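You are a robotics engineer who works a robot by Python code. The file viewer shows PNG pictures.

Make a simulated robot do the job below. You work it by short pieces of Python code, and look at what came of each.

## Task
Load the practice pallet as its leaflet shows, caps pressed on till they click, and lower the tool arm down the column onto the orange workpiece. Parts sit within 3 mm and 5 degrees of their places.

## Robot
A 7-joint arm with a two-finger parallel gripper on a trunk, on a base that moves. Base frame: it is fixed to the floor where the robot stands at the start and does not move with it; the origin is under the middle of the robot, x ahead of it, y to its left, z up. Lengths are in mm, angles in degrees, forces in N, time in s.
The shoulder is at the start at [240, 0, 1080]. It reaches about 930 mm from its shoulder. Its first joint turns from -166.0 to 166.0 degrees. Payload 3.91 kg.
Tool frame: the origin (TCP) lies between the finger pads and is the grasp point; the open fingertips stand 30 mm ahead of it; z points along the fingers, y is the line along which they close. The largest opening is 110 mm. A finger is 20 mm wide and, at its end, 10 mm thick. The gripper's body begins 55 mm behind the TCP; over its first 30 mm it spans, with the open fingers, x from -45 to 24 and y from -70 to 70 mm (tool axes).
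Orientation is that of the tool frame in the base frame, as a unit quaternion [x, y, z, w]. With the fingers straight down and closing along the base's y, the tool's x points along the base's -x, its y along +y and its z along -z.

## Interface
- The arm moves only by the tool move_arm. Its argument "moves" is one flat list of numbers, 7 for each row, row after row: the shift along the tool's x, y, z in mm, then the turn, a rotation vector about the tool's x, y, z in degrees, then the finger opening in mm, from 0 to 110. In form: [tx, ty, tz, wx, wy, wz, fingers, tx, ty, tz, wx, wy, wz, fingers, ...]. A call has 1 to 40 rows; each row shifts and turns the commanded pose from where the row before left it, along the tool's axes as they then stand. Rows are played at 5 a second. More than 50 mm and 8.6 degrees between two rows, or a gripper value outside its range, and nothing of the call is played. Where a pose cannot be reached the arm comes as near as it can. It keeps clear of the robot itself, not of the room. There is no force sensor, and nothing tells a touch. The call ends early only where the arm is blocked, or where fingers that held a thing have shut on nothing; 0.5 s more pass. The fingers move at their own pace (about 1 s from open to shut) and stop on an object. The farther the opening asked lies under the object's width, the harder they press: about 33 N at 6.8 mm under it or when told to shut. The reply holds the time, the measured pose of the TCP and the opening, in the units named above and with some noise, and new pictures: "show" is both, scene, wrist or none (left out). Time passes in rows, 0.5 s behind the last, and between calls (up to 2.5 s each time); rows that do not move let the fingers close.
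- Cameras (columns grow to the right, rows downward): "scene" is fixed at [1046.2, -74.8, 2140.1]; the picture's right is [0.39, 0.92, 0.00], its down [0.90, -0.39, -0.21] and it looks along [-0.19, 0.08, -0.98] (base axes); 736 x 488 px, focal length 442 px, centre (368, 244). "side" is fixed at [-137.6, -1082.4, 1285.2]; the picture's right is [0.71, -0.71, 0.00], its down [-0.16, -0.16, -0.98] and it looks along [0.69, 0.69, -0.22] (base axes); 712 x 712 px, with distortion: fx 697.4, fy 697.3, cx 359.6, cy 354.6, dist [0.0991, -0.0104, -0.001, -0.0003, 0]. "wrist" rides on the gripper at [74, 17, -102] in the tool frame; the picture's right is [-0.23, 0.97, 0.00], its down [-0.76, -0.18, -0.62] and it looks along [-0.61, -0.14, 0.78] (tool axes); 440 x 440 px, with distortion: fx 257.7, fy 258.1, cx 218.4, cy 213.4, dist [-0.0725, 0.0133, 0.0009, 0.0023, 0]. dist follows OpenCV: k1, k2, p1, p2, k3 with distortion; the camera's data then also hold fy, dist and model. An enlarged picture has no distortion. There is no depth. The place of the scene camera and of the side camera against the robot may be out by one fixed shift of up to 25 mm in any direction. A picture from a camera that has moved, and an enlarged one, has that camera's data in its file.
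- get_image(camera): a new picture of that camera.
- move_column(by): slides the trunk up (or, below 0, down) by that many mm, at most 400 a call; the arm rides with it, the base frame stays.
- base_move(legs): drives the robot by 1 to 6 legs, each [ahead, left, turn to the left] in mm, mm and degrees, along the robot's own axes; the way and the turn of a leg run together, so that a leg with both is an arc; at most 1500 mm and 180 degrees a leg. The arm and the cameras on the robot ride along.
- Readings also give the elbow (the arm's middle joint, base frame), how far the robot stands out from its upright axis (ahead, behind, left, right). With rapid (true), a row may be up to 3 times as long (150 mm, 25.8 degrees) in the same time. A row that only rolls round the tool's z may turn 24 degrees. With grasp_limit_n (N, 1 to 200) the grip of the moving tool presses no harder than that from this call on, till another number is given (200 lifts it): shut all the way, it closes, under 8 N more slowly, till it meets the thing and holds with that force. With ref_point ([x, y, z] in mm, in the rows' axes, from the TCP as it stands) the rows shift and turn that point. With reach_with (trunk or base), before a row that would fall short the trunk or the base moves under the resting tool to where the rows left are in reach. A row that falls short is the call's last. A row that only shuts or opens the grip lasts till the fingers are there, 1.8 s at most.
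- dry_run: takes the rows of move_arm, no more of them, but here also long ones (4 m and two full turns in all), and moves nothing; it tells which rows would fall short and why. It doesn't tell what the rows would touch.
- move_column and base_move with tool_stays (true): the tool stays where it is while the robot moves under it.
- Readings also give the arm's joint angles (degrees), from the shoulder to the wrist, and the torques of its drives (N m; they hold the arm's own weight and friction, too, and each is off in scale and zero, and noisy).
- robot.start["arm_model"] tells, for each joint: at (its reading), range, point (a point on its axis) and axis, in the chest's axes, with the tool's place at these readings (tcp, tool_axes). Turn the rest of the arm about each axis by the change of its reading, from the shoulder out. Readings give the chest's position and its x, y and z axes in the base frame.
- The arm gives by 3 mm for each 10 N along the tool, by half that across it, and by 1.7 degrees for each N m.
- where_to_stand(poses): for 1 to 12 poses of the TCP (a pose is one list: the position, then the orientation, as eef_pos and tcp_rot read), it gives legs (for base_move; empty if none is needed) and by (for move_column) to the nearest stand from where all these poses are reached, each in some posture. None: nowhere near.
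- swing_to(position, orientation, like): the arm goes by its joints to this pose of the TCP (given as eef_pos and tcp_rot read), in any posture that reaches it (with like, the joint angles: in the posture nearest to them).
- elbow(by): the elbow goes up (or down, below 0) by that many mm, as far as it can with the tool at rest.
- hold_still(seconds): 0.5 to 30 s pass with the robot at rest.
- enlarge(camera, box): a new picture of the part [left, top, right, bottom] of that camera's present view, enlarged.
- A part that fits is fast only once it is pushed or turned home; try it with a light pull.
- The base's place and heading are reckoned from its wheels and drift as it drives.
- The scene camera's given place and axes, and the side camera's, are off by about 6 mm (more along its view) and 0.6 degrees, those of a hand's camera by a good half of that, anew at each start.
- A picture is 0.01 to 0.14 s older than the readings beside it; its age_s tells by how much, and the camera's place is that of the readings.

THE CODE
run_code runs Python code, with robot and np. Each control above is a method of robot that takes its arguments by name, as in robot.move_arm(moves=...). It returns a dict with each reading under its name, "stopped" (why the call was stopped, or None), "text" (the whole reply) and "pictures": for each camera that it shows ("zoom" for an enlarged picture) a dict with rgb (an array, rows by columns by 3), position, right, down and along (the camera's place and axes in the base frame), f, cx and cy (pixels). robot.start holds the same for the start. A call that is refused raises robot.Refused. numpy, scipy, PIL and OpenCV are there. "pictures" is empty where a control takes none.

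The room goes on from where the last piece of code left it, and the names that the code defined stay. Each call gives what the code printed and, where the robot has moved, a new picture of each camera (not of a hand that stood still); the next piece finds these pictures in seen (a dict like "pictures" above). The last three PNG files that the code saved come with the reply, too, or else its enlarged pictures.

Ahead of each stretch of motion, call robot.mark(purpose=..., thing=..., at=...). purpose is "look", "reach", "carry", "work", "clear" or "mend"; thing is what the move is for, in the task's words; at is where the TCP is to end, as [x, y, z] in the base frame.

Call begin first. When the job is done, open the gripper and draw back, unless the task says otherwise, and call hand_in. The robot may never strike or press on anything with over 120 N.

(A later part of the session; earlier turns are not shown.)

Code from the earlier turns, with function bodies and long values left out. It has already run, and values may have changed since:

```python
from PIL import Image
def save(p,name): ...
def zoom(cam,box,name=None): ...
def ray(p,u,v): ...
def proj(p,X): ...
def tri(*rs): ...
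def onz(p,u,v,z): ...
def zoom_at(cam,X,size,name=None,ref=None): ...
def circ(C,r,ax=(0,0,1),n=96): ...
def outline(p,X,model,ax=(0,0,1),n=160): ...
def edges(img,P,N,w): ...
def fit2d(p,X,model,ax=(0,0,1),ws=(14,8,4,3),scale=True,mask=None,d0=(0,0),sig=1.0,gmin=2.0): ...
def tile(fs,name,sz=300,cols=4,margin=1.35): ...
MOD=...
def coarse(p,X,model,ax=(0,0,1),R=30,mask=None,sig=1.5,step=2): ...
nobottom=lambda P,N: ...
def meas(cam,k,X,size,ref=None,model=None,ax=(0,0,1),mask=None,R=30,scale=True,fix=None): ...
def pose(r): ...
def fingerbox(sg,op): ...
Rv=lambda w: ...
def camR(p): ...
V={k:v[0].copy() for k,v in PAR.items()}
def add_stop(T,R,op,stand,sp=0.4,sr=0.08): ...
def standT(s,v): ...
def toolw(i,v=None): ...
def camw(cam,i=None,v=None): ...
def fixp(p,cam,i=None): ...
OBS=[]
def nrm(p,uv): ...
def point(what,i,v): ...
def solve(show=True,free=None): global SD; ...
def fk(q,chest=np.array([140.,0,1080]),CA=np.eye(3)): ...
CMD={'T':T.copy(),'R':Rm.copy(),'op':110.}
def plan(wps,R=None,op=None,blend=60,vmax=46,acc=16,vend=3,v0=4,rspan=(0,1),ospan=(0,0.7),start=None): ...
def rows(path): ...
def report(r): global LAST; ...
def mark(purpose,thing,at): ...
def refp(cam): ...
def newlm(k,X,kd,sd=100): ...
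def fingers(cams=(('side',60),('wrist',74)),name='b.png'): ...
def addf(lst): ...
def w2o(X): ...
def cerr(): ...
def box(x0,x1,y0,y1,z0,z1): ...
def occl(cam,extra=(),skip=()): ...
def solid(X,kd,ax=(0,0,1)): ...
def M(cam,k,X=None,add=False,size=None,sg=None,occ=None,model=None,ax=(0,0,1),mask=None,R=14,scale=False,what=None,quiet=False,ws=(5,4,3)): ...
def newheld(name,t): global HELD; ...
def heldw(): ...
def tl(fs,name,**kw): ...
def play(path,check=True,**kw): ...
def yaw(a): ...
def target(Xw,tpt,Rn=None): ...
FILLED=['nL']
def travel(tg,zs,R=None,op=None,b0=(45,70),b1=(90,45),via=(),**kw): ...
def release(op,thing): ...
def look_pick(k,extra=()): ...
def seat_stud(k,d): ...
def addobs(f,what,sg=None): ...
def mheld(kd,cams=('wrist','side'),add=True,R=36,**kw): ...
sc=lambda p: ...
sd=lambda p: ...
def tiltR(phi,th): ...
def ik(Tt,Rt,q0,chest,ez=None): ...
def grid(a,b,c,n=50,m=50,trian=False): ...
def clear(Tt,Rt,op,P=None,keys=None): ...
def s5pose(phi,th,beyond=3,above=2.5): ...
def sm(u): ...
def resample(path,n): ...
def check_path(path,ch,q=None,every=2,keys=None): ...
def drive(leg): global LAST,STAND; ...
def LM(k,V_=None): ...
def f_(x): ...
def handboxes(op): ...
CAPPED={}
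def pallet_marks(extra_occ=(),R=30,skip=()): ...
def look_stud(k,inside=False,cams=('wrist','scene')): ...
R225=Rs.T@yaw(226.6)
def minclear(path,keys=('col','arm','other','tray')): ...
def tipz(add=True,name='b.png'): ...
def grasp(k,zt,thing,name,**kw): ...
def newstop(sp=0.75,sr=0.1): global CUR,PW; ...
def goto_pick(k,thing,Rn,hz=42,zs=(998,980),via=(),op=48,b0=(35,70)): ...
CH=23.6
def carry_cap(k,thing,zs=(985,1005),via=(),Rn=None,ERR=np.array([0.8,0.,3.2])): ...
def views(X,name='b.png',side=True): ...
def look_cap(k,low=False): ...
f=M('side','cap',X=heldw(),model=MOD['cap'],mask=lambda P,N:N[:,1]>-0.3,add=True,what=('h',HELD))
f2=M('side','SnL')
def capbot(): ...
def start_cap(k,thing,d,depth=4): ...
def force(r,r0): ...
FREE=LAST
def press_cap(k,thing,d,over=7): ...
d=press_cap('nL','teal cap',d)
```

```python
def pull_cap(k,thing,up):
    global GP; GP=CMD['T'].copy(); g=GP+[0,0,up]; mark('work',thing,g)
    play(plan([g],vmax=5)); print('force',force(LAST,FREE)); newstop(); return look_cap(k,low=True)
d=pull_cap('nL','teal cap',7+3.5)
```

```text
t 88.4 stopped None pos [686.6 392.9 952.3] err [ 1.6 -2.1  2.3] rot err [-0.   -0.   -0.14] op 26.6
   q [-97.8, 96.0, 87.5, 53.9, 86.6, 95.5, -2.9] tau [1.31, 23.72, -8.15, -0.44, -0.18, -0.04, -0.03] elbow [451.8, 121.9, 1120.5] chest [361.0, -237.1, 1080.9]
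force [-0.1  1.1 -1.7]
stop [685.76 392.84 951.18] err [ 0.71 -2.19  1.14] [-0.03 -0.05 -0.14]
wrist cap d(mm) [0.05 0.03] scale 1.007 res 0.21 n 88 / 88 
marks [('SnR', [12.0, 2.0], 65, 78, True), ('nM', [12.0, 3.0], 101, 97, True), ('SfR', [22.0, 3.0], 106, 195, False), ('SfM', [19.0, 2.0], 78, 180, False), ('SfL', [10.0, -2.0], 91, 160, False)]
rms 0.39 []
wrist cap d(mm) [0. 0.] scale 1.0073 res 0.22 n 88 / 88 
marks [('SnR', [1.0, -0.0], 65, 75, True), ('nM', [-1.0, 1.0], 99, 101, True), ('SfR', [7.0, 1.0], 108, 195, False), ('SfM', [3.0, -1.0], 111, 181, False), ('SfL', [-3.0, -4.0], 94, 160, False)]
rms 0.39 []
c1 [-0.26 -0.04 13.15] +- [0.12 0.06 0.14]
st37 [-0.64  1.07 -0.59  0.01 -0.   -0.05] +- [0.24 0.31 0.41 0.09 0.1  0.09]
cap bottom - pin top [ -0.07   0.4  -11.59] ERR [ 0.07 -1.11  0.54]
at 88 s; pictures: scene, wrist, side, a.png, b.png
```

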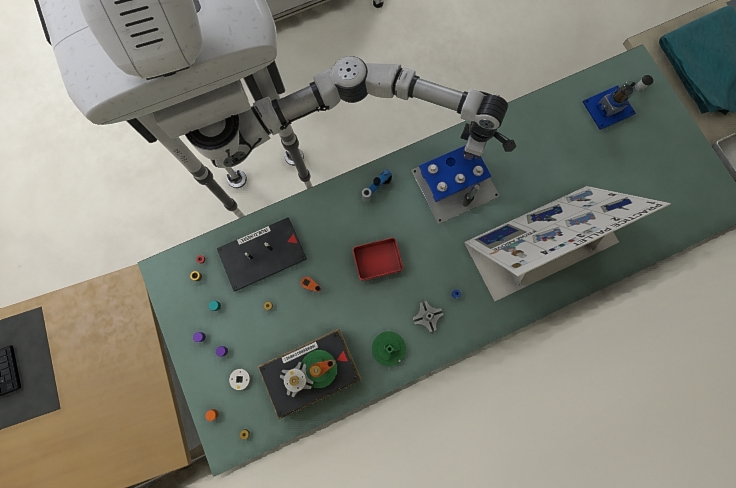

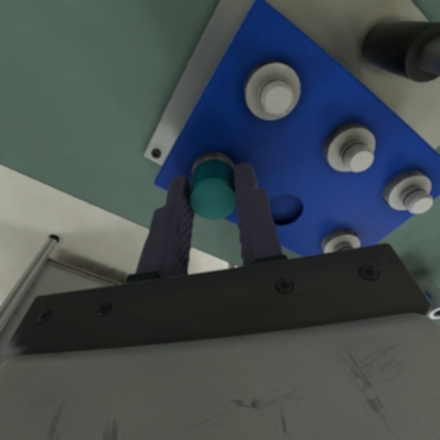

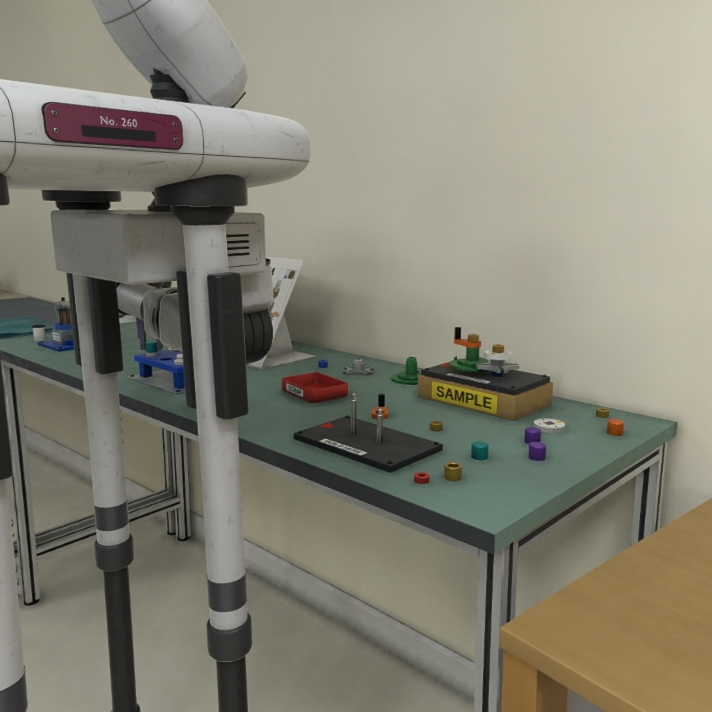

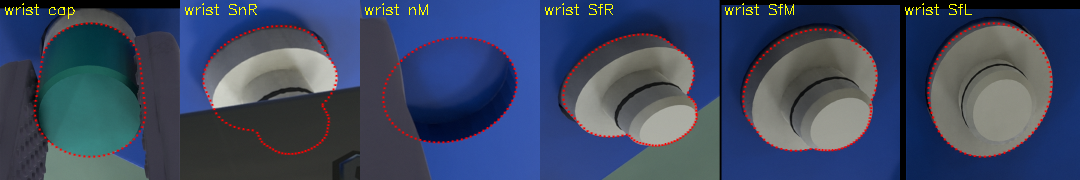

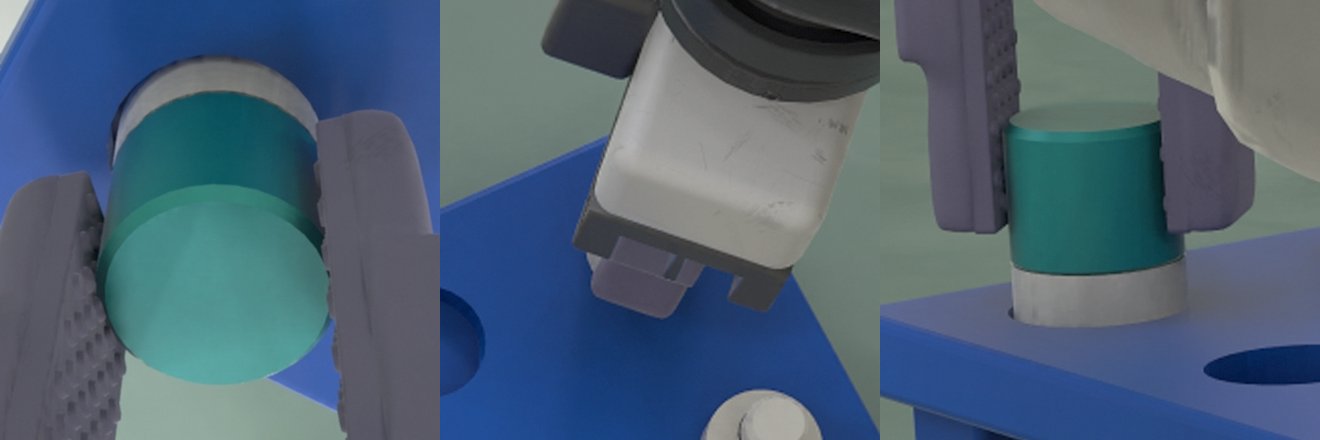

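```python
def dropobs(i): OBS[:]=[o for o in OBS if o[1]!=i or (o[0]=='wrist' and not isinstance(o[2],str))]
def finish_cap(k,thing,down=3.2):
    dropobs(CUR); g=CMD['T']-[0,0,down]; mark('work',thing,g); play([(g,CMD['R'],0.)])
    release(44,thing); CAPPED[k]=True
    newlm('C'+k,LM('S'+k)+[0,0,CH-14],'cap',sd=np.array([1,1,0.7]))
finish_cap('nL','teal cap')
goto_pick('t1','teal cap',R225,zs=(1005,1000),op=44)
look_pick('t1',extra=('p1','p2'))
def check_pallet(name='b.png'):
    fs=[M('scene',('C' if k in CAPPED else 'S')+k,add=(k in CAPPED)) for k in FILLED]
    fs+=[M('side','C'+k,add=True,mask=(lambda P,N:P[:,0]<375) if k=='nR' else None) for k in CAPPED if k in('nL','fL','nR')]
    tl(fs,name,sz=180,cols=8); solve(show=['C'+k for k in CAPPED],free=['C'+k for k in CAPPED])
check_pallet()
```

```text
t 88.9 stopped None pos [686.5 393.8 949.2] err [ 1.5 -1.2  2.4] rot err [-0.   -0.   -0.14] op 26.6
   q [-97.8, 95.8, 87.6, 54.0, 86.7, 95.3, -2.9] tau [0.95, 23.2, -7.78, -0.4, 0.0, -0.15, -0.08] elbow [450.1, 122.9, 1118.9] chest [361.0, -237.0, 1081.0]
t 89.6 stopped None pos [686.5 393.8 949.2] err [ 1.5 -1.2  2.4] rot err [-0.   -0.   -0.14] op 43.8
   q [-97.8, 95.8, 87.6, 53.9, 86.7, 95.3, -2.9] tau [0.77, 23.52, -7.72, -0.54, 0.0, -0.06, -0.06] elbow [450.1, 122.9, 1118.9] chest [361.0, -237.1, 1081.0]
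clearance 43
t 94.9 stopped None pos [ 798.9 -463.   913.1] err [-1.3 -1.4  0.5] rot err [ 0.11  0.05 -0.14] op 43.8
   q [-28.2, 103.7, 91.5, 122.5, 79.1, 81.5, -139.7] tau [0.3, 13.91, -8.57, -1.79, 0.1, -0.09, -0.03] elbow [785.4, -105.2, 1166.3] chest [360.9, -235.5, 1080.2]
stop [ 798.26 -462.75  912.89] err [-1.99 -1.16  0.26] [-0.01  0.15 -0.2 ]
wrist t1 d(mm) [-0.22  0.32] scale 1.0007 res 0.25 n 159 / 160 
side t1 d(mm) [ 0.08 -0.09] scale 1.0 res 0.25 n 160 / 160 
wrist p1 d(mm) [-0.57  0.61] scale 1.0 res 0.27 n 160 / 160 
wrist p2 d(mm) [-0.81  1.41] scale 1.0 res 0.39 n 64 / 61 
rms 0.38 []
t1 [ 798.32 -457.82] +- [0.53 0.42]
zt [848.45] +- [0.29]
st38 [0.39 0.03 0.08 0.   0.   0.04] +- [0.42 0.38 0.32 0.1  0.09 0.08]
good True top in tool [ 1.43  1.3  41.02] ERR [-1.6  -1.13  0.34]
scene CnL d(mm) [ 0.41 -0.28] scale 1.0 res 0.25 n 160 / 160 
scene SfL d(mm) [-0.    0.05] scale 1.0 res 0.28 n 148 / 160 
scene SfM d(mm) [ 0.1  -0.06] scale 1.0 res 0.24 n 132 / 160 
scene SfR d(mm) [ 0.06 -0.  ] scale 1.0 res 0.26 n 141 / 160 
scene SnR d(mm) [-0.3  -0.23] scale 1.0 res 0.22 n 102 / 160 
side CnL d(mm) [ 0.02 -0.12] scale 1.0 res 0.27 n 120 / 160 
rms 0.38 []
CnL [678.16 397.79 935.16] +- [0.15 0.19 0.22]
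at 95 s; pictures: scene, wrist, side, a.png, b.png
```

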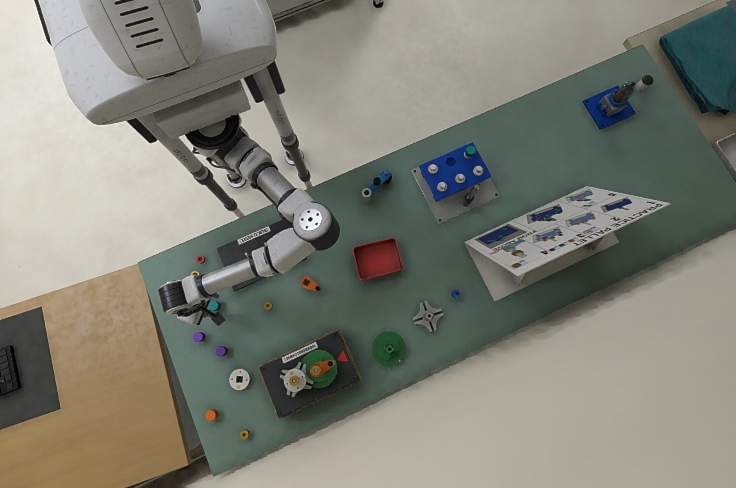

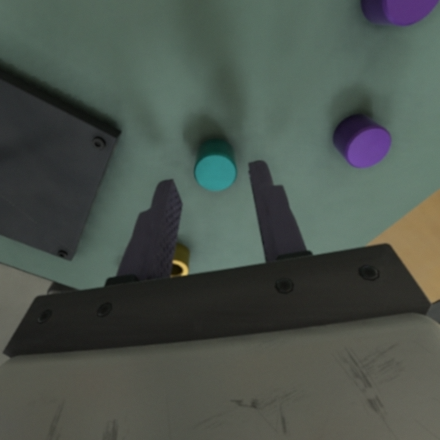

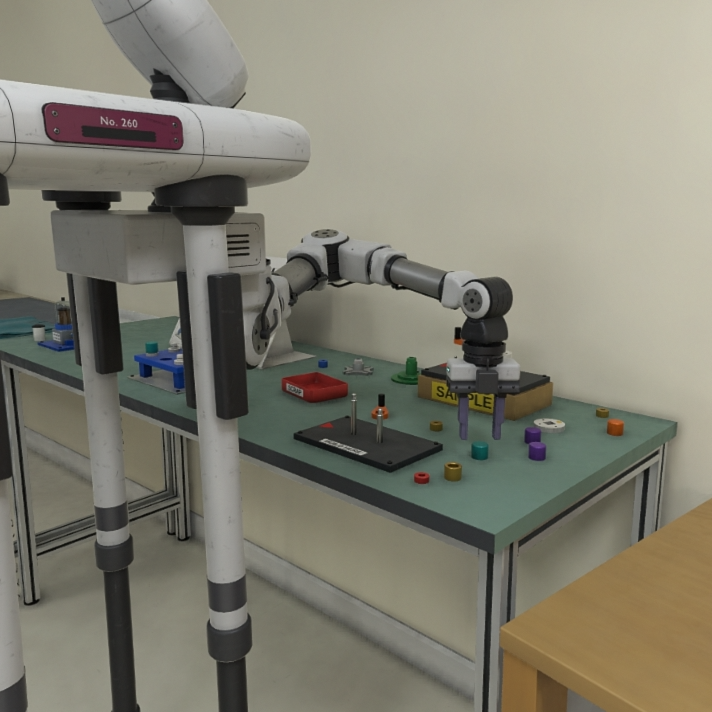

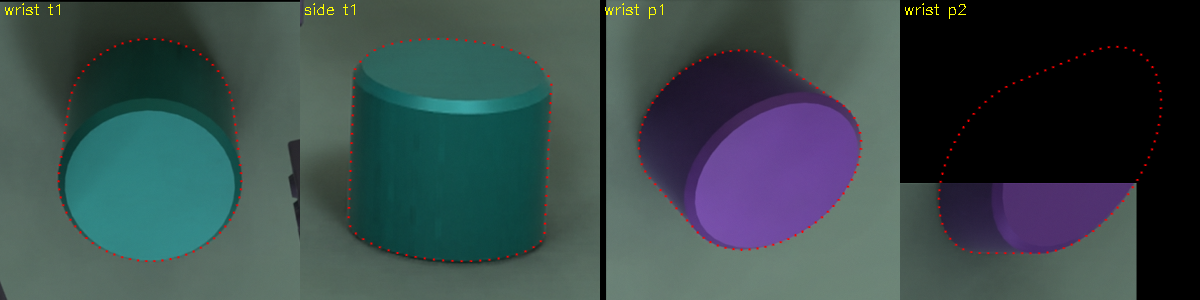

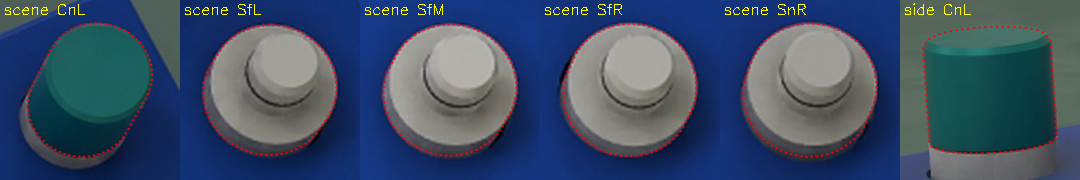

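```python
grasp('t1',13.5,'teal cap','c2'); assert 24<LAST['opening']<29
ETYP=np.array([0.7,-0.8,2.4])
d=carry_cap('fM','teal cap',zs=(995,1005),ERR=ETYP); FREE=LAST
```

```text
t 96.5 stopped None pos [ 801.5 -462.9  885.8] err [-0.6 -1.4  0.7] rot err [ 0.11  0.05 -0.14] op 26.7
   q [-27.5, 102.0, 94.9, 122.4, 82.3, 79.5, -140.1] tau [1.13, 14.61, -8.66, -1.42, -0.07, 0.02, -0.03] elbow [790.9, -104.0, 1154.4] chest [360.9, -235.5, 1080.2]
stop [ 800.6  -463.45  885.47] err [-1.5  -2.    0.36] [-0.11  0.06 -0.19]
top in tool [ 0.55 -0.71 13.52]
wrist cap d(mm) [0.05 0.26] scale 1.0034 res 0.21 n 89 / 89 
side cap d(mm) [ 0.06 -0.07] scale 1.0 res 0.26 n 88 / 88 
tip 1 dz mm 0.04 True
tip -1 dz mm 0.14 True
rms 0.38 []
c2 [ 0.38  0.01 13.31] +- [0.14 0.07 0.17]
st39 [-0.02 -0.03 -0.07 -0.   -0.01  0.  ] +- [0.59 0.42 0.29 0.1  0.1  0.1 ]
wrist cap d(mm) [-0.    0.03] scale 1.0038 res 0.22 n 88 / 89 
side cap d(mm) [ 0.   -0.02] scale 1.0 res 0.29 n 87 / 88 
tip 1 dz mm -0.04 True
tip -1 dz mm 0.07 True
rms 0.38 []
c2 [ 0.36  0.   13.28] +- [0.14 0.07 0.17]
st39 [-0.02 -0.03 -0.09 -0.01 -0.01  0.  ] +- [0.59 0.42 0.29 0.1  0.1  0.1 ]
clearance 26
t 101.6 stopped None pos [746.1 334.9 968. ] err [ 1.5 -0.4  2.1] rot err [ 0.11  0.05 -0.25] op 26.7
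   q [-96.7, 97.2, 86.1, 65.3, 85.2, 96.5, -15.4] tau [0.38, 22.03, -8.52, -0.57, 0.08, -0.14, -0.09] elbow [455.9, 122.4, 1130.7] chest [361.0, -236.8, 1080.7]
stop [744.87 333.86 967.3 ] err [ 0.24 -1.42  1.37] [-0.03  0.07 -0.08]
wrist cap d(mm) [-0.06 -0.01] scale 1.0041 res 0.23 n 88 / 89 
marks [('SnR', [8.0, -2.0], 63, 76, True), ('CnL', [8.0, 0.0], 149, 160, True), ('SfR', [9.0, -1.0], 118, 121, True), ('SfL', [8.0, -1.0], 138, 156, True), ('col', [10.0, -5.0], 107, 115, False)]
rms 0.38 []
wrist cap d(mm) [-0.04  0.  ] scale 1.0032 res 0.23 n 89 / 90 
marks [('SnR', [0.0, -1.0], 61, 74, True), ('CnL', [1.0, 1.0], 157, 160, True), ('SfR', [1.0, 0.0], 120, 128, True), ('SfM', [-4.0, -8.0], 68, 91, True), ('SfL', [0.0, -0.0], 145, 160, True), ('col', [-4.0, -3.0], 106, 115, True)]
rms 0.68 [(('wrist', 40, 'SfM'), [4.6, 10.4])]
c2 [ 0.39 -0.05 13.28] +- [0.16 0.08 0.29]
st40 [-0.6   0.49 -0.01  0.08  0.02 -0.13] +- [0.25 0.25 0.21 0.07 0.07 0.05]
cap bottom - pin top [-1.14 -0.02  4.98] ERR [-0.36 -0.93  1.35]
at 102 s; pictures: scene, wrist, side, a.png, b.png
```

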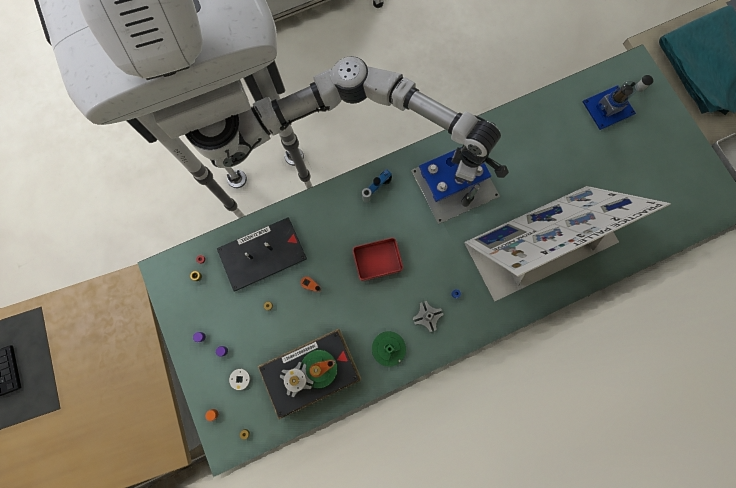

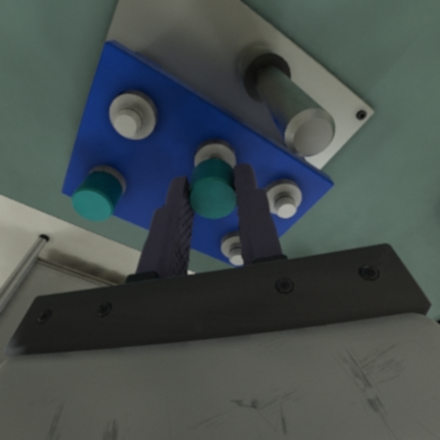

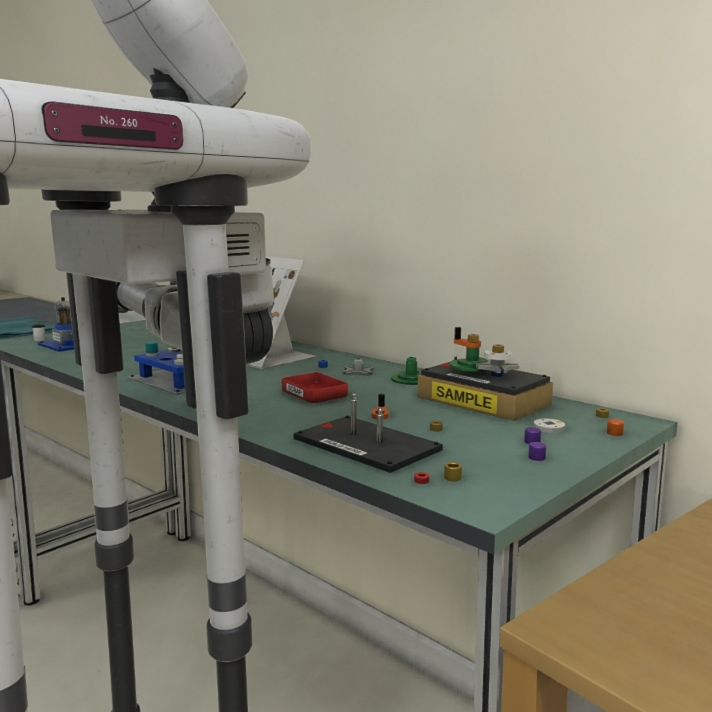

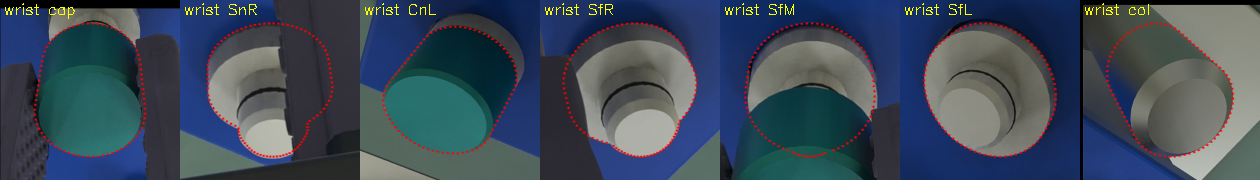

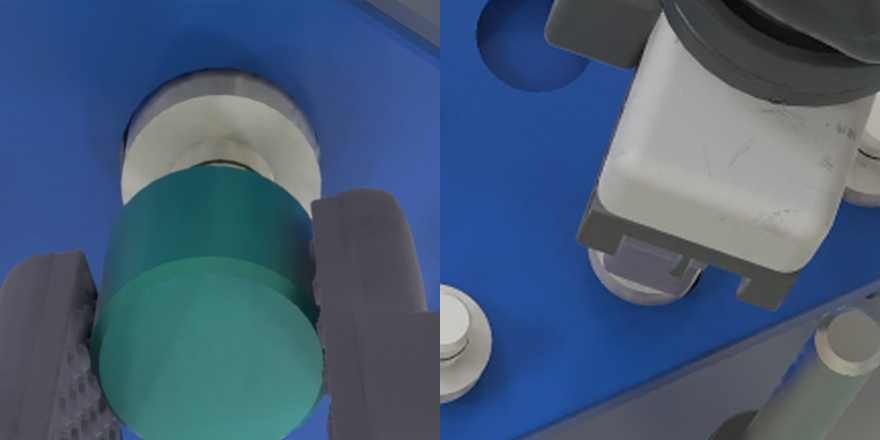

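```python
OBS[:]=[o for o in OBS if o[:3]!=('wrist',40,'SfM')]
def look_cap(k,low=False,name='b.png'):
    for R_ in (30,10):
        fs=mheld('cap',cams=('wrist',),R=14)
        fs+=pallet_marks(solid(heldw(),'cap'),R=R_,skip=[k,'col'])
        solve(show=False,free=[HELD,'st%d'%CUR])
    tl(fs,'a.png',sz=180,cols=7)
    d=heldw()-[0,0,CH]-LM('S'+k); print('>>> cap bottom - pin top',d.round(2),'held',V[HELD].round(2),'ERR',(w2o(toolw(CUR)[0])-CMD['T']).round(2))
    views(LM('S'+k)-[0,0,5],name,side=k in('nL','nR','fL')); return d
def relax():
    e=w2o(toolw(CUR)[0])-CMD['T']; return np.r_[0.5*(ETYP-e)[:2],0]
def start_cap(k,thing,depth=4.5):
    g=target(LM('S'+k)-[0,0,depth],capbot())-relax(); mark('carry',thing,g)
    play(plan([g+[0,0,depth+1.5],g],blend=[(1.5,1.5)],vmax=4)); print('force',force(LAST,FREE)); newstop(); return look_cap(k,low=True)
def fit_cap(k,thing):
    d=start_cap(k,thing); assert d[2]<-3 and force(LAST,FREE)[2]<4
    d=press_cap(k,thing,d,over=7.5); Image.open('b.png').save('c.png'); assert d[2]<-13.3
    dropobs(CUR); return pull_cap(k,thing,7.5+4)
d=look_cap('fM'); d=fit_cap('fM','teal cap')
```

```text
wrist cap d(mm) [-0.03 -0.02] scale 1.0036 res 0.22 n 88 / 89 
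marks [('SnR', [0.0, -1.0], 62, 74, True), ('CnL', [0.0, -0.0], 151, 160, False), ('SfR', [1.0, 0.0], 117, 128, True), ('SfL', [-0.0, -0.0], 143, 160, True)]
rms 0.38 []
wrist cap d(mm) [-0.02  0.01] scale 1.0039 res 0.23 n 89 / 89 
marks [('SnR', [0.0, -1.0], 62, 74, True), ('CnL', [0.0, -0.0], 151, 160, False), ('SfR', [1.0, 0.0], 119, 128, True), ('SfL', [-0.0, -0.0], 140, 160, True)]
rms 0.38 []
>>> cap bottom - pin top [-1.15 -0.    4.93] held [ 0.42 -0.06 13.29] ERR [-0.37 -0.94  1.31]
t 102.5 stopped None pos [745.8 333.8 957.9] err [ 0.6 -1.4  1.4] rot err [ 0.11  0.05 -0.25] op 26.7
   q [-96.8, 96.5, 86.5, 65.7, 85.5, 95.8, -15.7] tau [1.23, 21.62, -8.52, -0.71, -0.02, -0.09, -0.1] elbow [454.4, 124.1, 1125.2] chest [361.0, -236.7, 1080.7]
force [-0.1  0.5  0.3]
stop [745.61 333.79 957.94] err [ 0.36 -1.42  1.43] [-0.09  0.   -0.14]
wrist cap d(mm) [0.02 0.01] scale 1.0041 res 0.2 n 88 / 88 
marks [('SnR', [1.0, -0.0], 56, 57, True), ('CnL', [-1.0, 0.0], 97, 160, True), ('SfR', [3.0, 1.0], 114, 121, True), ('SfL', [-3.0, -1.0], 136, 162, False)]
rms 0.38 []
wrist cap d(mm) [0.   0.01] scale 1.0043 res 0.2 n 88 / 88 
marks [('SnR', [-0.0, -1.0], 54, 56, True), ('CnL', [-1.0, 1.0], 133, 160, False), ('SfR', [-0.0, 0.0], 119, 122, True), ('SfL', [-3.0, 0.0], 138, 162, True)]
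rms 0.39 []
>>> cap bottom - pin top [-0.13 -0.79 -4.93] held [ 0.39 -0.03 13.29] ERR [ 0.02 -1.59  0.88]
t 103.7 stopped None pos [746.5 334.7 948.9] err [ 1.2 -0.9  9. ] rot err [ 0.3  -0.12 -0.14] op 26.7
   q [-96.8, 95.8, 87.0, 66.0, 86.1, 94.8, -15.8] tau [1.26, 14.23, -4.23, -0.04, -0.07, -0.16, -0.06] elbow [456.1, 122.7, 1118.3] chest [361.3, -238.1, 1081.2]
force [-0.6  0.5 13.6]
stop [745.46 333.58 949.06] err [ 0.14 -2.02  9.12] [ 0.18 -0.05 -0.14]
wrist cap d(mm) [-0.04 -0.05] scale 1.0062 res 0.18 n 89 / 90 
marks [('SnR', [2.0, 5.0], 41, 44, True), ('CnL', [0.0, 7.0], 106, 160, False), ('SfR', [4.0, 7.0], 117, 122, True), ('SfL', [-1.0, 7.0], 137, 168, True)]
rms 0.39 []
wrist cap d(mm) [-0.02  0.01] scale 1.0056 res 0.18 n 89 / 89 
marks [('SnR', [0.0, -1.0], 41, 42, True), ('CnL', [0.0, 1.0], 137, 160, True), ('SfR', [-0.0, 1.0], 121, 123, True), ('SfL', [0.0, 1.0], 145, 169, True)]
rms 0.39 []
>>> cap bottom - pin top [  0.25  -0.36 -14.21] held [ 0.45 -0.05 13.3 ] ERR [ 0.3  -1.66  8.18]
t 104.7 stopped None pos [747.3 335.6 952.2] err [ 2.  -0.   0.8] rot err [ 0.21  0.09 -0.14] op 26.7
   q [-96.6, 96.2, 86.9, 65.6, 85.8, 95.4, -15.7] tau [1.97, 22.6, -9.24, -0.45, -0.34, -0.08, -0.05] elbow [455.6, 121.5, 1121.5] chest [361.6, -236.3, 1081.3]
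force [-0.8  1.6 -1.6]
stop [746.03 334.46 951.49] err [ 0.72 -1.15  0.06] [ 0.07  0.21 -0.  ]
wrist cap d(mm) [-0.03  0.04] scale 1.005 res 0.2 n 89 / 89 
marks [('SnR', [-0.0, -0.0], 47, 47, True), ('CnL', [-3.0, 4.0], 99, 160, True), ('SfR', [-1.0, 1.0], 116, 121, True), ('SfL', [-7.0, 2.0], 141, 167, True)]
rms 0.39 []
wrist cap d(mm) [-0.01  0.01] scale 1.0048 res 0.19 n 89 / 89 
marks [('SnR', [0.0, -1.0], 47, 47, True), ('CnL', [-1.0, 1.0], 137, 160, False), ('SfR', [-0.0, 0.0], 120, 121, True), ('SfL', [-1.0, 0.0], 150, 169, True)]
rms 0.39 []
>>> cap bottom - pin top [  0.7   -0.19 -11.26] held [ 0.41 -0.06 13.28] ERR [ 0.85 -1.45 -0.39]
at 105 s; pictures: scene, wrist, side, c.png, a.png, b.png
```

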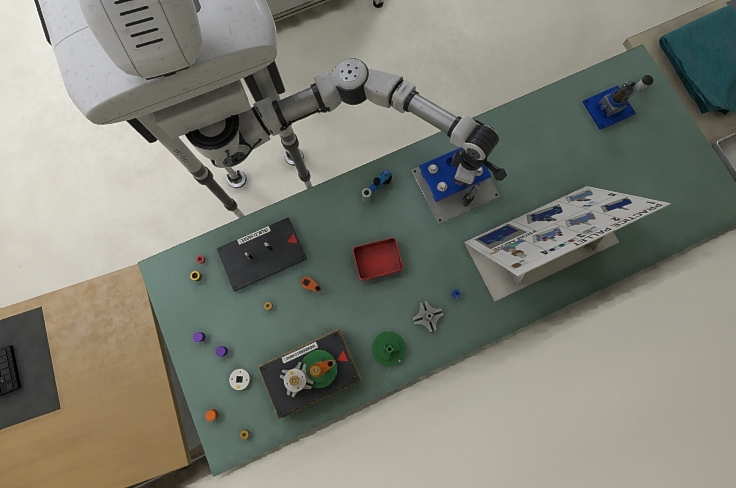

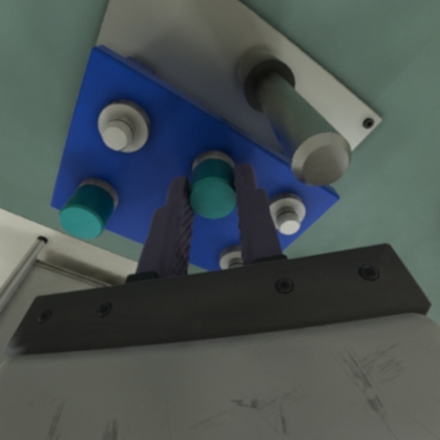

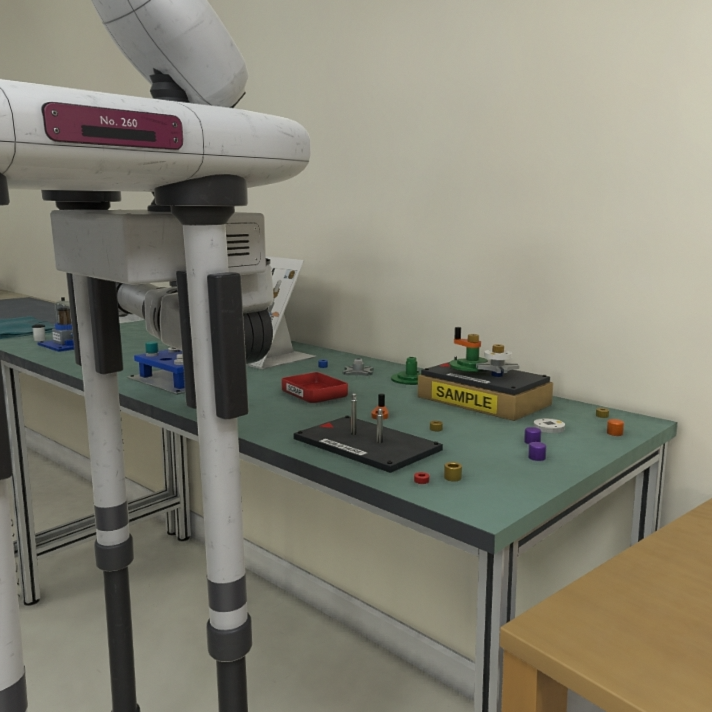

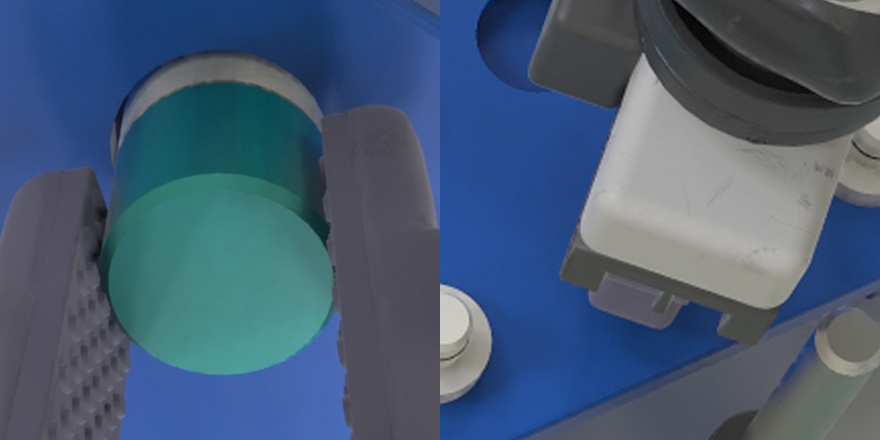

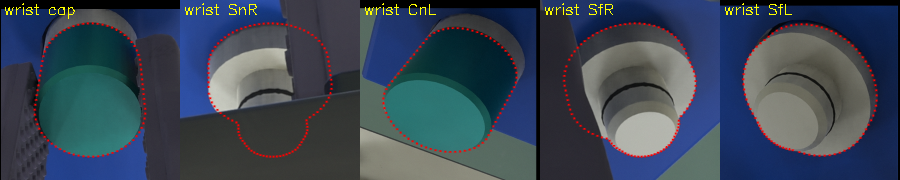

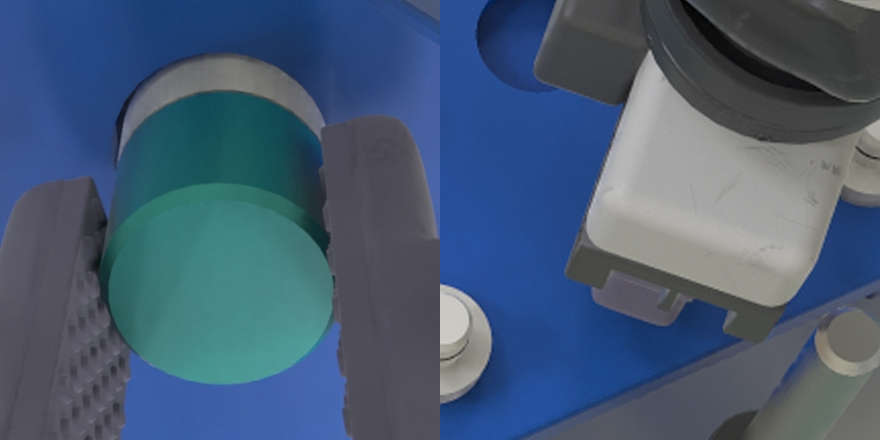

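```python
finish_cap('fM','teal cap',down=4)
goto_pick('p2','purple cap',R225,zs=(1005,985),op=44)
look_pick('p2',extra=('p1',)); check_pallet()
```

```text
t 105.1 stopped None pos [746.4 334.9 950. ] err [ 1.1 -0.7  2.6] rot err [ 0.11  0.05 -0.14] op 26.7
   q [-96.7, 95.9, 87.1, 65.7, 85.9, 95.1, -15.7] tau [1.24, 21.63, -8.76, -0.31, -0.19, -0.21, -0.05] elbow [459.4, 120.6, 1120.3] chest [361.7, -236.3, 1081.4]
t 105.9 stopped None pos [747.3 333.  948. ] err [ 2.  -2.6  0.6] rot err [ 0.11  0.05 -0.25] op 43.8
   q [-96.7, 95.8, 87.1, 65.7, 85.9, 95.1, -15.7] tau [0.82, 22.24, -8.84, -0.63, -0.02, -0.02, -0.07] elbow [458.0, 122.7, 1118.7] chest [361.7, -236.4, 1081.4]
clearance 20
t 111.0 stopped None pos [ 927.1 -485.9  912.4] err [-1.  -1.1 -0.2] rot err [ 0.21  0.09 -0.14] op 43.8
   q [-20.3, 104.1, 97.1, 97.1, 76.6, 81.6, -121.2] tau [0.91, 17.37, -9.45, -2.32, 0.14, -0.11, -0.02] elbow [801.8, -149.5, 1164.6] chest [361.6, -236.9, 1080.1]
stop [ 926.21 -486.14  911.89] err [-1.9  -1.32 -0.75] [ 0.11  0.13 -0.11]
wrist p2 d(mm) [ 0.28 -0.55] scale 0.9957 res 0.19 n 155 / 160 
side p2 d(mm) [ 0.02 -0.16] scale 1.0 res 0.28 n 128 / 160 
wrist p1 d(mm) [ 0.33 -0.77] scale 1.0 res 0.23 n 123 / 121 
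rms 0.38 []
p2 [ 926.15 -480.38] +- [0.54 0.41]
zt [848.41] +- [0.27]
st44 [-0.22  0.13  0.63 -0.02  0.03 -0.02] +- [0.41 0.36 0.43 0.1  0.1  0.08]
good True top in tool [ 1.94  1.83 40.6 ] ERR [-2.13 -1.19 -0.12]
scene CnL d(mm) [ 0.15 -0.1 ] scale 1.0 res 0.22 n 160 / 160 
scene SfL d(mm) [-0.07  0.06] scale 1.0 res 0.26 n 143 / 160 
scene CfM d(mm) [0.4  0.56] scale 1.0 res 0.23 n 159 / 160 
scene SfR d(mm) [ 0.11 -0.04] scale 1.0 res 0.25 n 137 / 160 
scene SnR d(mm) [-0.29 -0.21] scale 1.0 res 0.24 n 100 / 160 
side CnL d(mm) [ 0.08 -0.36] scale 1.0 res 0.25 n 133 / 160 
rms 0.38 []
CnL [678.26 397.63 935.32] +- [0.1  0.05 0.11]
CfM [739.66 339.31 934.96] +- [0.25 0.29 0.67]
at 111 s; pictures: scene, wrist, side, a.png, b.png
```

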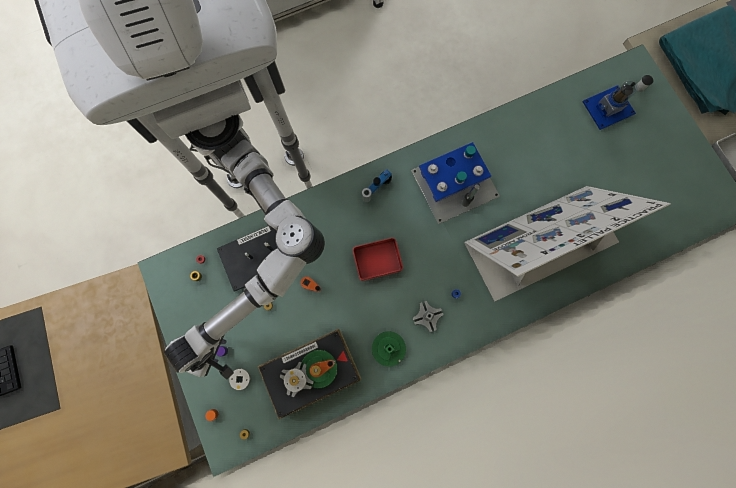

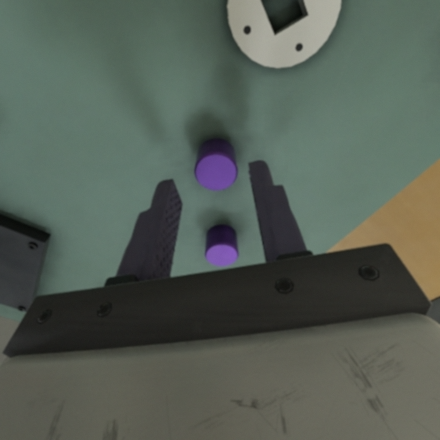

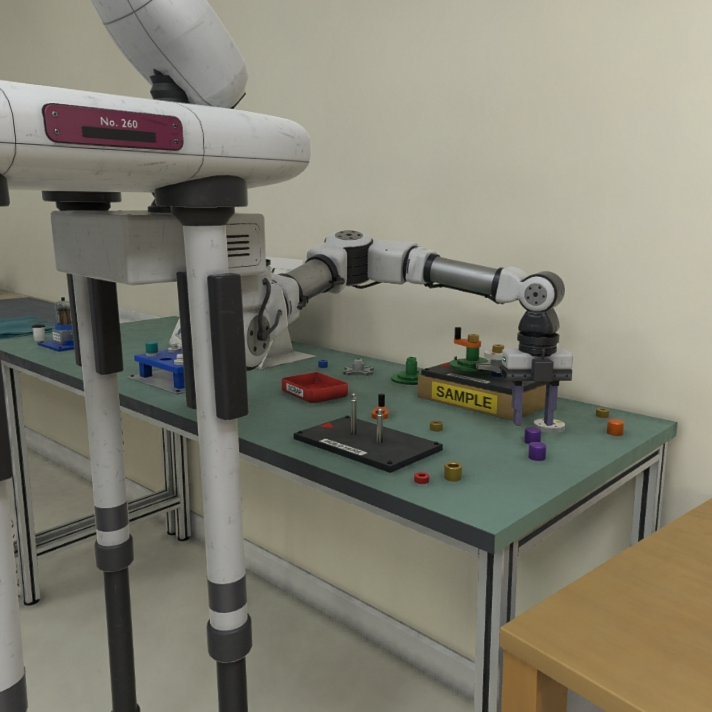

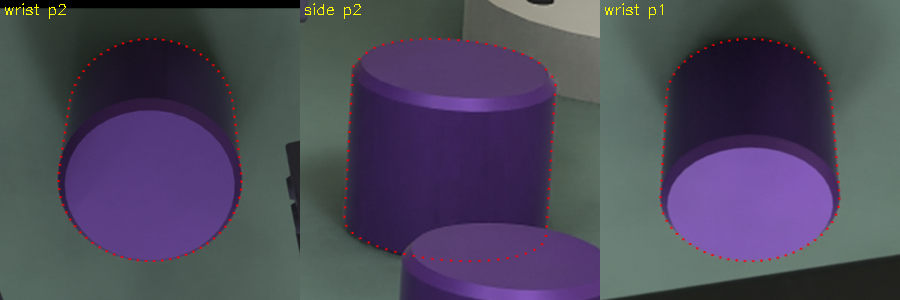

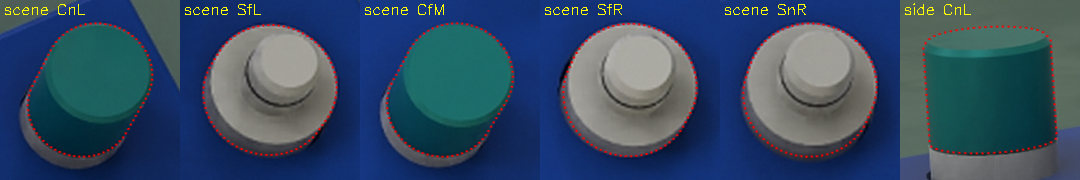

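```python
zoom_at('side',LM('CnL')*0.5+LM('SfL')*0.5-[0,0,12],48,'c.png',ref=refp('side'))
grasp('p2',13.5,'purple cap','c3'); assert 24<LAST['opening']<29
ETYP=np.array([0.4,-1.3,1.4])
Image.open('c.png').save('c.png')
d=carry_cap('fL','purple cap',zs=(985,1005),ERR=ETYP,via=[[742,230,1005]]); FREE=LAST
```

```text
t 112.6 stopped None pos [ 931.2 -486.3  887.2] err [ 0.5 -1.6  1.7] rot err [ 0.21  0.09 -0.25] op 26.6
   q [-19.7, 102.3, 99.3, 96.7, 78.6, 79.7, -121.3] tau [1.02, 17.92, -9.39, -1.94, 0.04, -0.09, -0.07] elbow [806.8, -151.6, 1152.1] chest [361.5, -236.8, 1080.1]
stop [ 929.68 -486.52  886.47] err [-1.01 -1.87  0.95] [ 0.13  0.13 -0.21]
top in tool [-0.29 -1.27 14.57]
wrist cap d(mm) [-0.29 -0.25] scale 1.0079 res 0.22 n 89 / 89 
side cap d(mm) [-0.3  -0.21] scale 1.0 res 0.25 n 57 / 89 
tip 1 dz mm 0.43 True
tip -1 dz mm 0.58 True
rms 0.38 []
c3 [ 0.39 -0.1  14.09] +- [0.14 0.07 0.18]
st45 [-0.14 -0.07 -0.44 -0.01 -0.01  0.  ] +- [0.62 0.38 0.28 0.1  0.1  0.1 ]
wrist cap d(mm) [-0.    0.02] scale 1.0043 res 0.2 n 84 / 89 
side cap d(mm) [-0.02 -0.  ] scale 1.0 res 0.24 n 54 / 88 
tip 1 dz mm 0.12 True
tip -1 dz mm 0.08 True
rms 0.38 []
c3 [ 0.41 -0.08 14.03] +- [0.14 0.07 0.18]
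st45 [-0.17 -0.06 -0.51  0.    0.   -0.  ] +- [0.62 0.38 0.28 0.1  0.1  0.1 ]
clearance 26
t 118.0 stopped None pos [745.9 393.1 969.8] err [ 2.1 -2.5  2.1] rot err [ 0.21  0.09 -0.25] op 26.6
   q [-87.1, 97.2, 87.1, 42.0, 87.5, 97.2, -1.5] tau [0.94, 24.36, -6.41, -0.11, 0.02, -0.12, -0.09] elbow [516.1, 116.1, 1129.0] chest [361.0, -236.8, 1080.4]
stop [745.17 393.08 969.08] err [ 1.39 -2.57  1.4 ] [ 0.12  0.13 -0.21]
wrist cap d(mm) [-0.08 -0.01] scale 1.005 res 0.19 n 87 / 89 
marks [('nM', [6.0, -6.0], 86, 91, True), ('SfR', [8.0, -9.0], 114, 146, False), ('CfM', [15.0, -8.0], 82, 95, True)]
rms 0.4 []
wrist cap d(mm) [-0.02  0.01] scale 1.005 res 0.19 n 87 / 89 
marks [('nM', [-1.0, -1.0], 87, 86, True), ('SfR', [-3.0, -2.0], 144, 149, True), ('CfM', [1.0, 1.0], 99, 100, True)]
rms 0.41 []
>>> cap bottom - pin top [-0.63 -0.64  6.06] held [ 0.43 -0.11 14.02] ERR [-0.19 -1.97  1.46]
at 118 s; pictures: scene, wrist, side, c.png, a.png, b.png
```

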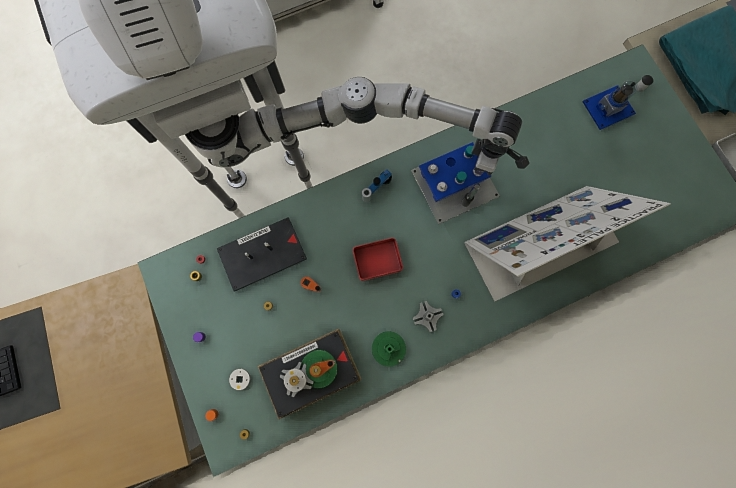

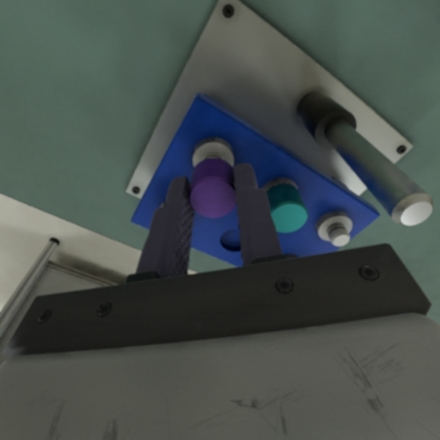

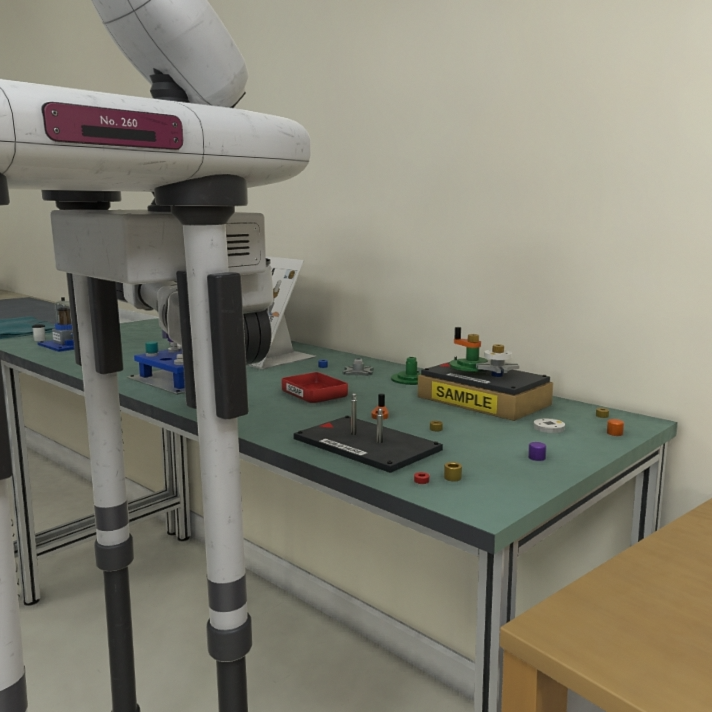

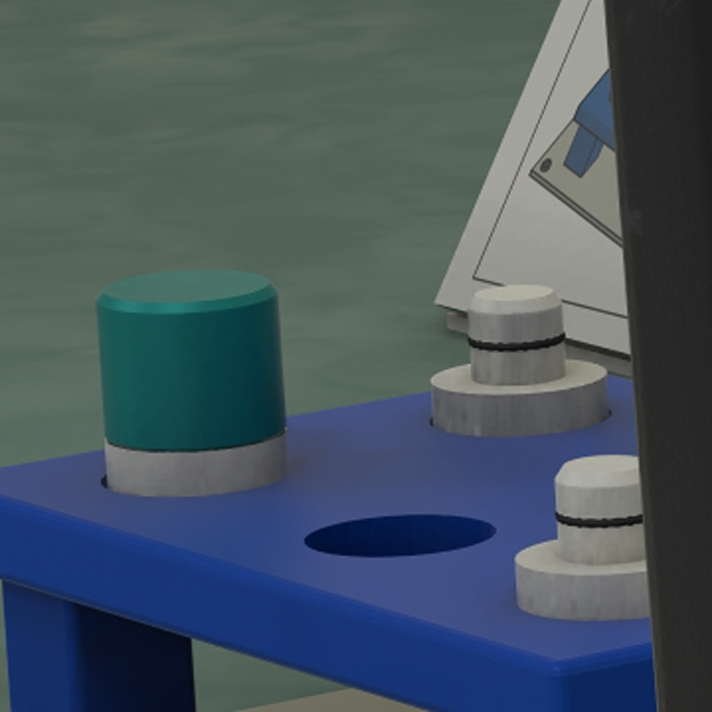

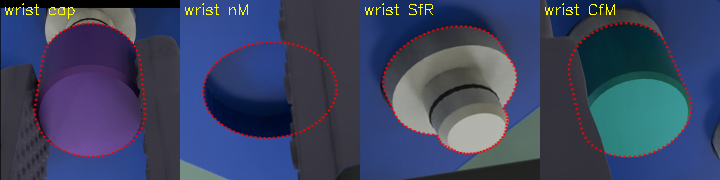

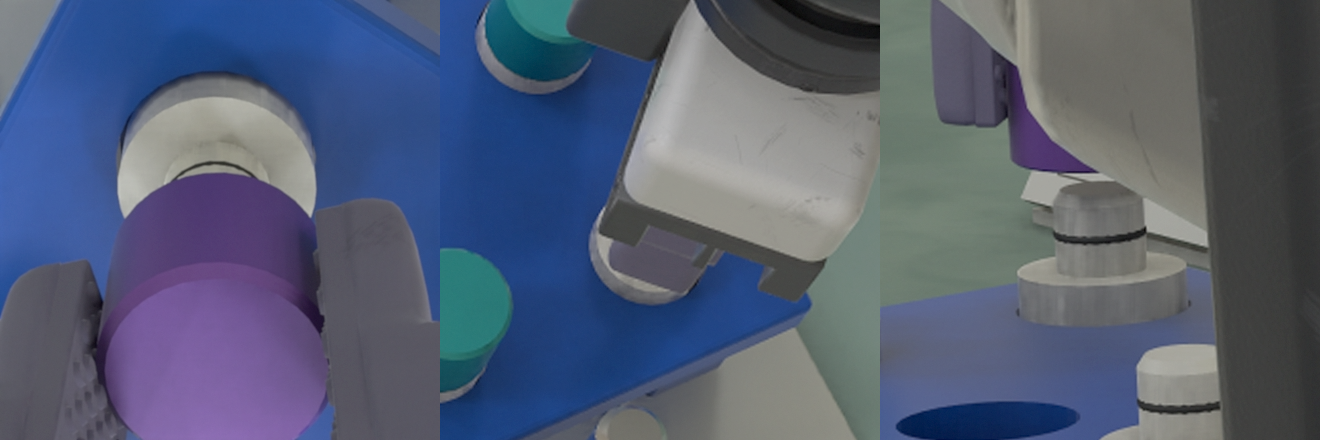

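```python
def shoulder(k):
    f=M('wrist','S'+k,model=[[(14,-14)]],occ=occl('wrist',solid(heldw(),'cap')),R=8,add=True); solve(show=False,free=[HELD,'st%d'%CUR]+['C'+j for j in CAPPED])
    d=heldw()-[0,0,CH]-LM('S'+k); print('>>> with shoulder',d.round(2)); return d
d=shoulder('fL'); assert np.linalg.norm(d[:2])<2.5
d=fit_cap('fL','purple cap')
```

```text
wrist SfL d(mm) [-0.36 -0.36] scale 1.0 res 0.25 n 92 / 91 
rms 0.38 []
>>> with shoulder [-0.75 -1.21  6.07]
t 118.9 stopped None pos [744.5 394.1 957.9] err [ 0.3 -2.1  0.8] rot err [ 0.17  0.2  -0.25] op 26.6
   q [-87.3, 96.3, 87.5, 42.3, 87.8, 96.4, -1.6] tau [0.45, 24.68, -6.67, -0.11, 0.02, -0.14, -0.1] elbow [515.8, 115.6, 1121.2] chest [360.9, -236.8, 1080.4]
force [ 0.  -0.1 -0.6]
stop [744.25 394.11 957.49] err [ 0.07 -2.1   0.37] [ 0.    0.16 -0.2 ]
wrist cap d(mm) [-0.01  0.  ] scale 1.0049 res 0.2 n 88 / 89 
marks [('nM', [-2.0, -4.0], 69, 65, True), ('SfR', [-4.0, -5.0], 95, 100, True), ('CfM', [-5.0, -5.0], 99, 100, True)]
rms 0.38 []
wrist cap d(mm) [-0.03  0.01] scale 1.0047 res 0.23 n 87 / 89 
marks [('nM', [1.0, -0.0], 69, 69, True), ('SfR', [-0.0, -1.0], 95, 102, True), ('CfM', [-0.0, -0.0], 97, 99, True)]
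rms 0.38 []
>>> cap bottom - pin top [ 0.17 -0.53 -4.83] held [ 0.42 -0.1  14.02] ERR [ 0.21 -2.41  1.14]
t 120.1 stopped None pos [745.4 394.5 948.6] err [ 1.3 -2.   8.2] rot err [ 0.41 -0.08 -0.14] op 26.6
   q [-87.6, 95.6, 87.7, 42.9, 88.0, 95.4, -1.9] tau [0.84, 15.71, -3.45, 0.26, 0.0, -0.2, -0.11] elbow [512.3, 117.3, 1116.8] chest [362.1, -236.7, 1082.0]
force [-0.4 -0.2 13.1]
stop [744.48 394.15 948.83] err [ 0.39 -2.33  8.38] [ 0.25 -0.05 -0.23]
wrist cap d(mm) [-0.03 -0.08] scale 1.0077 res 0.19 n 89 / 89 
marks [('nM', [0.0, -3.0], 47, 47, True), ('SfR', [-0.0, -3.0], 70, 73, True), ('CfM', [1.0, -4.0], 77, 76, True)]
rms 0.38 []
wrist cap d(mm) [-0.01 -0.  ] scale 1.0074 res 0.22 n 89 / 89 
marks [('nM', [-0.0, 0.0], 47, 46, True), ('SfR', [-0.0, -1.0], 69, 73, True), ('CfM', [0.0, -1.0], 77, 77, True)]
rms 0.38 []
>>> cap bottom - pin top [  0.15  -0.1  -13.9 ] held [ 0.51 -0.07 14.06] ERR [ 0.14 -2.35  8.77]
t 121.1 stopped None pos [745.  393.9 952.8] err [ 0.9 -2.6  0.9] rot err [ 0.17  0.2  -0.25] op 26.6
   q [-87.4, 95.9, 87.7, 42.5, 87.8, 96.0, -1.7] tau [1.07, 24.54, -6.79, -0.54, 0.0, -0.03, -0.04] elbow [514.2, 118.7, 1119.6] chest [361.9, -237.0, 1080.1]
force [ 0.2  0.3 -0.7]
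stop [744.13 393.69 952.2 ] err [ 0.04 -2.79  0.25] [ 0.06  0.22 -0.25]
wrist cap d(mm) [-0.02  0.06] scale 1.0073 res 0.19 n 87 / 89 
marks [('nM', [2.0, 5.0], 52, 54, True), ('SfR', [2.0, 4.0], 76, 85, True), ('CfM', [3.0, 5.0], 85, 94, True)]
rms 0.38 []
wrist cap d(mm) [-0.02  0.  ] scale 1.0073 res 0.18 n 87 / 89 
marks [('nM', [-0.0, 1.0], 52, 52, True), ('SfR', [-0.0, -0.0], 75, 83, True), ('CfM', [0.0, -0.0], 84, 85, True)]
rms 0.38 []
>>> cap bottom - pin top [  0.12  -0.03 -11.19] held [ 0.46 -0.08 14.04] ERR [ 0.22 -2.21 -0.04]
at 121 s; pictures: scene, wrist, side, c.png, a.png, b.png
```

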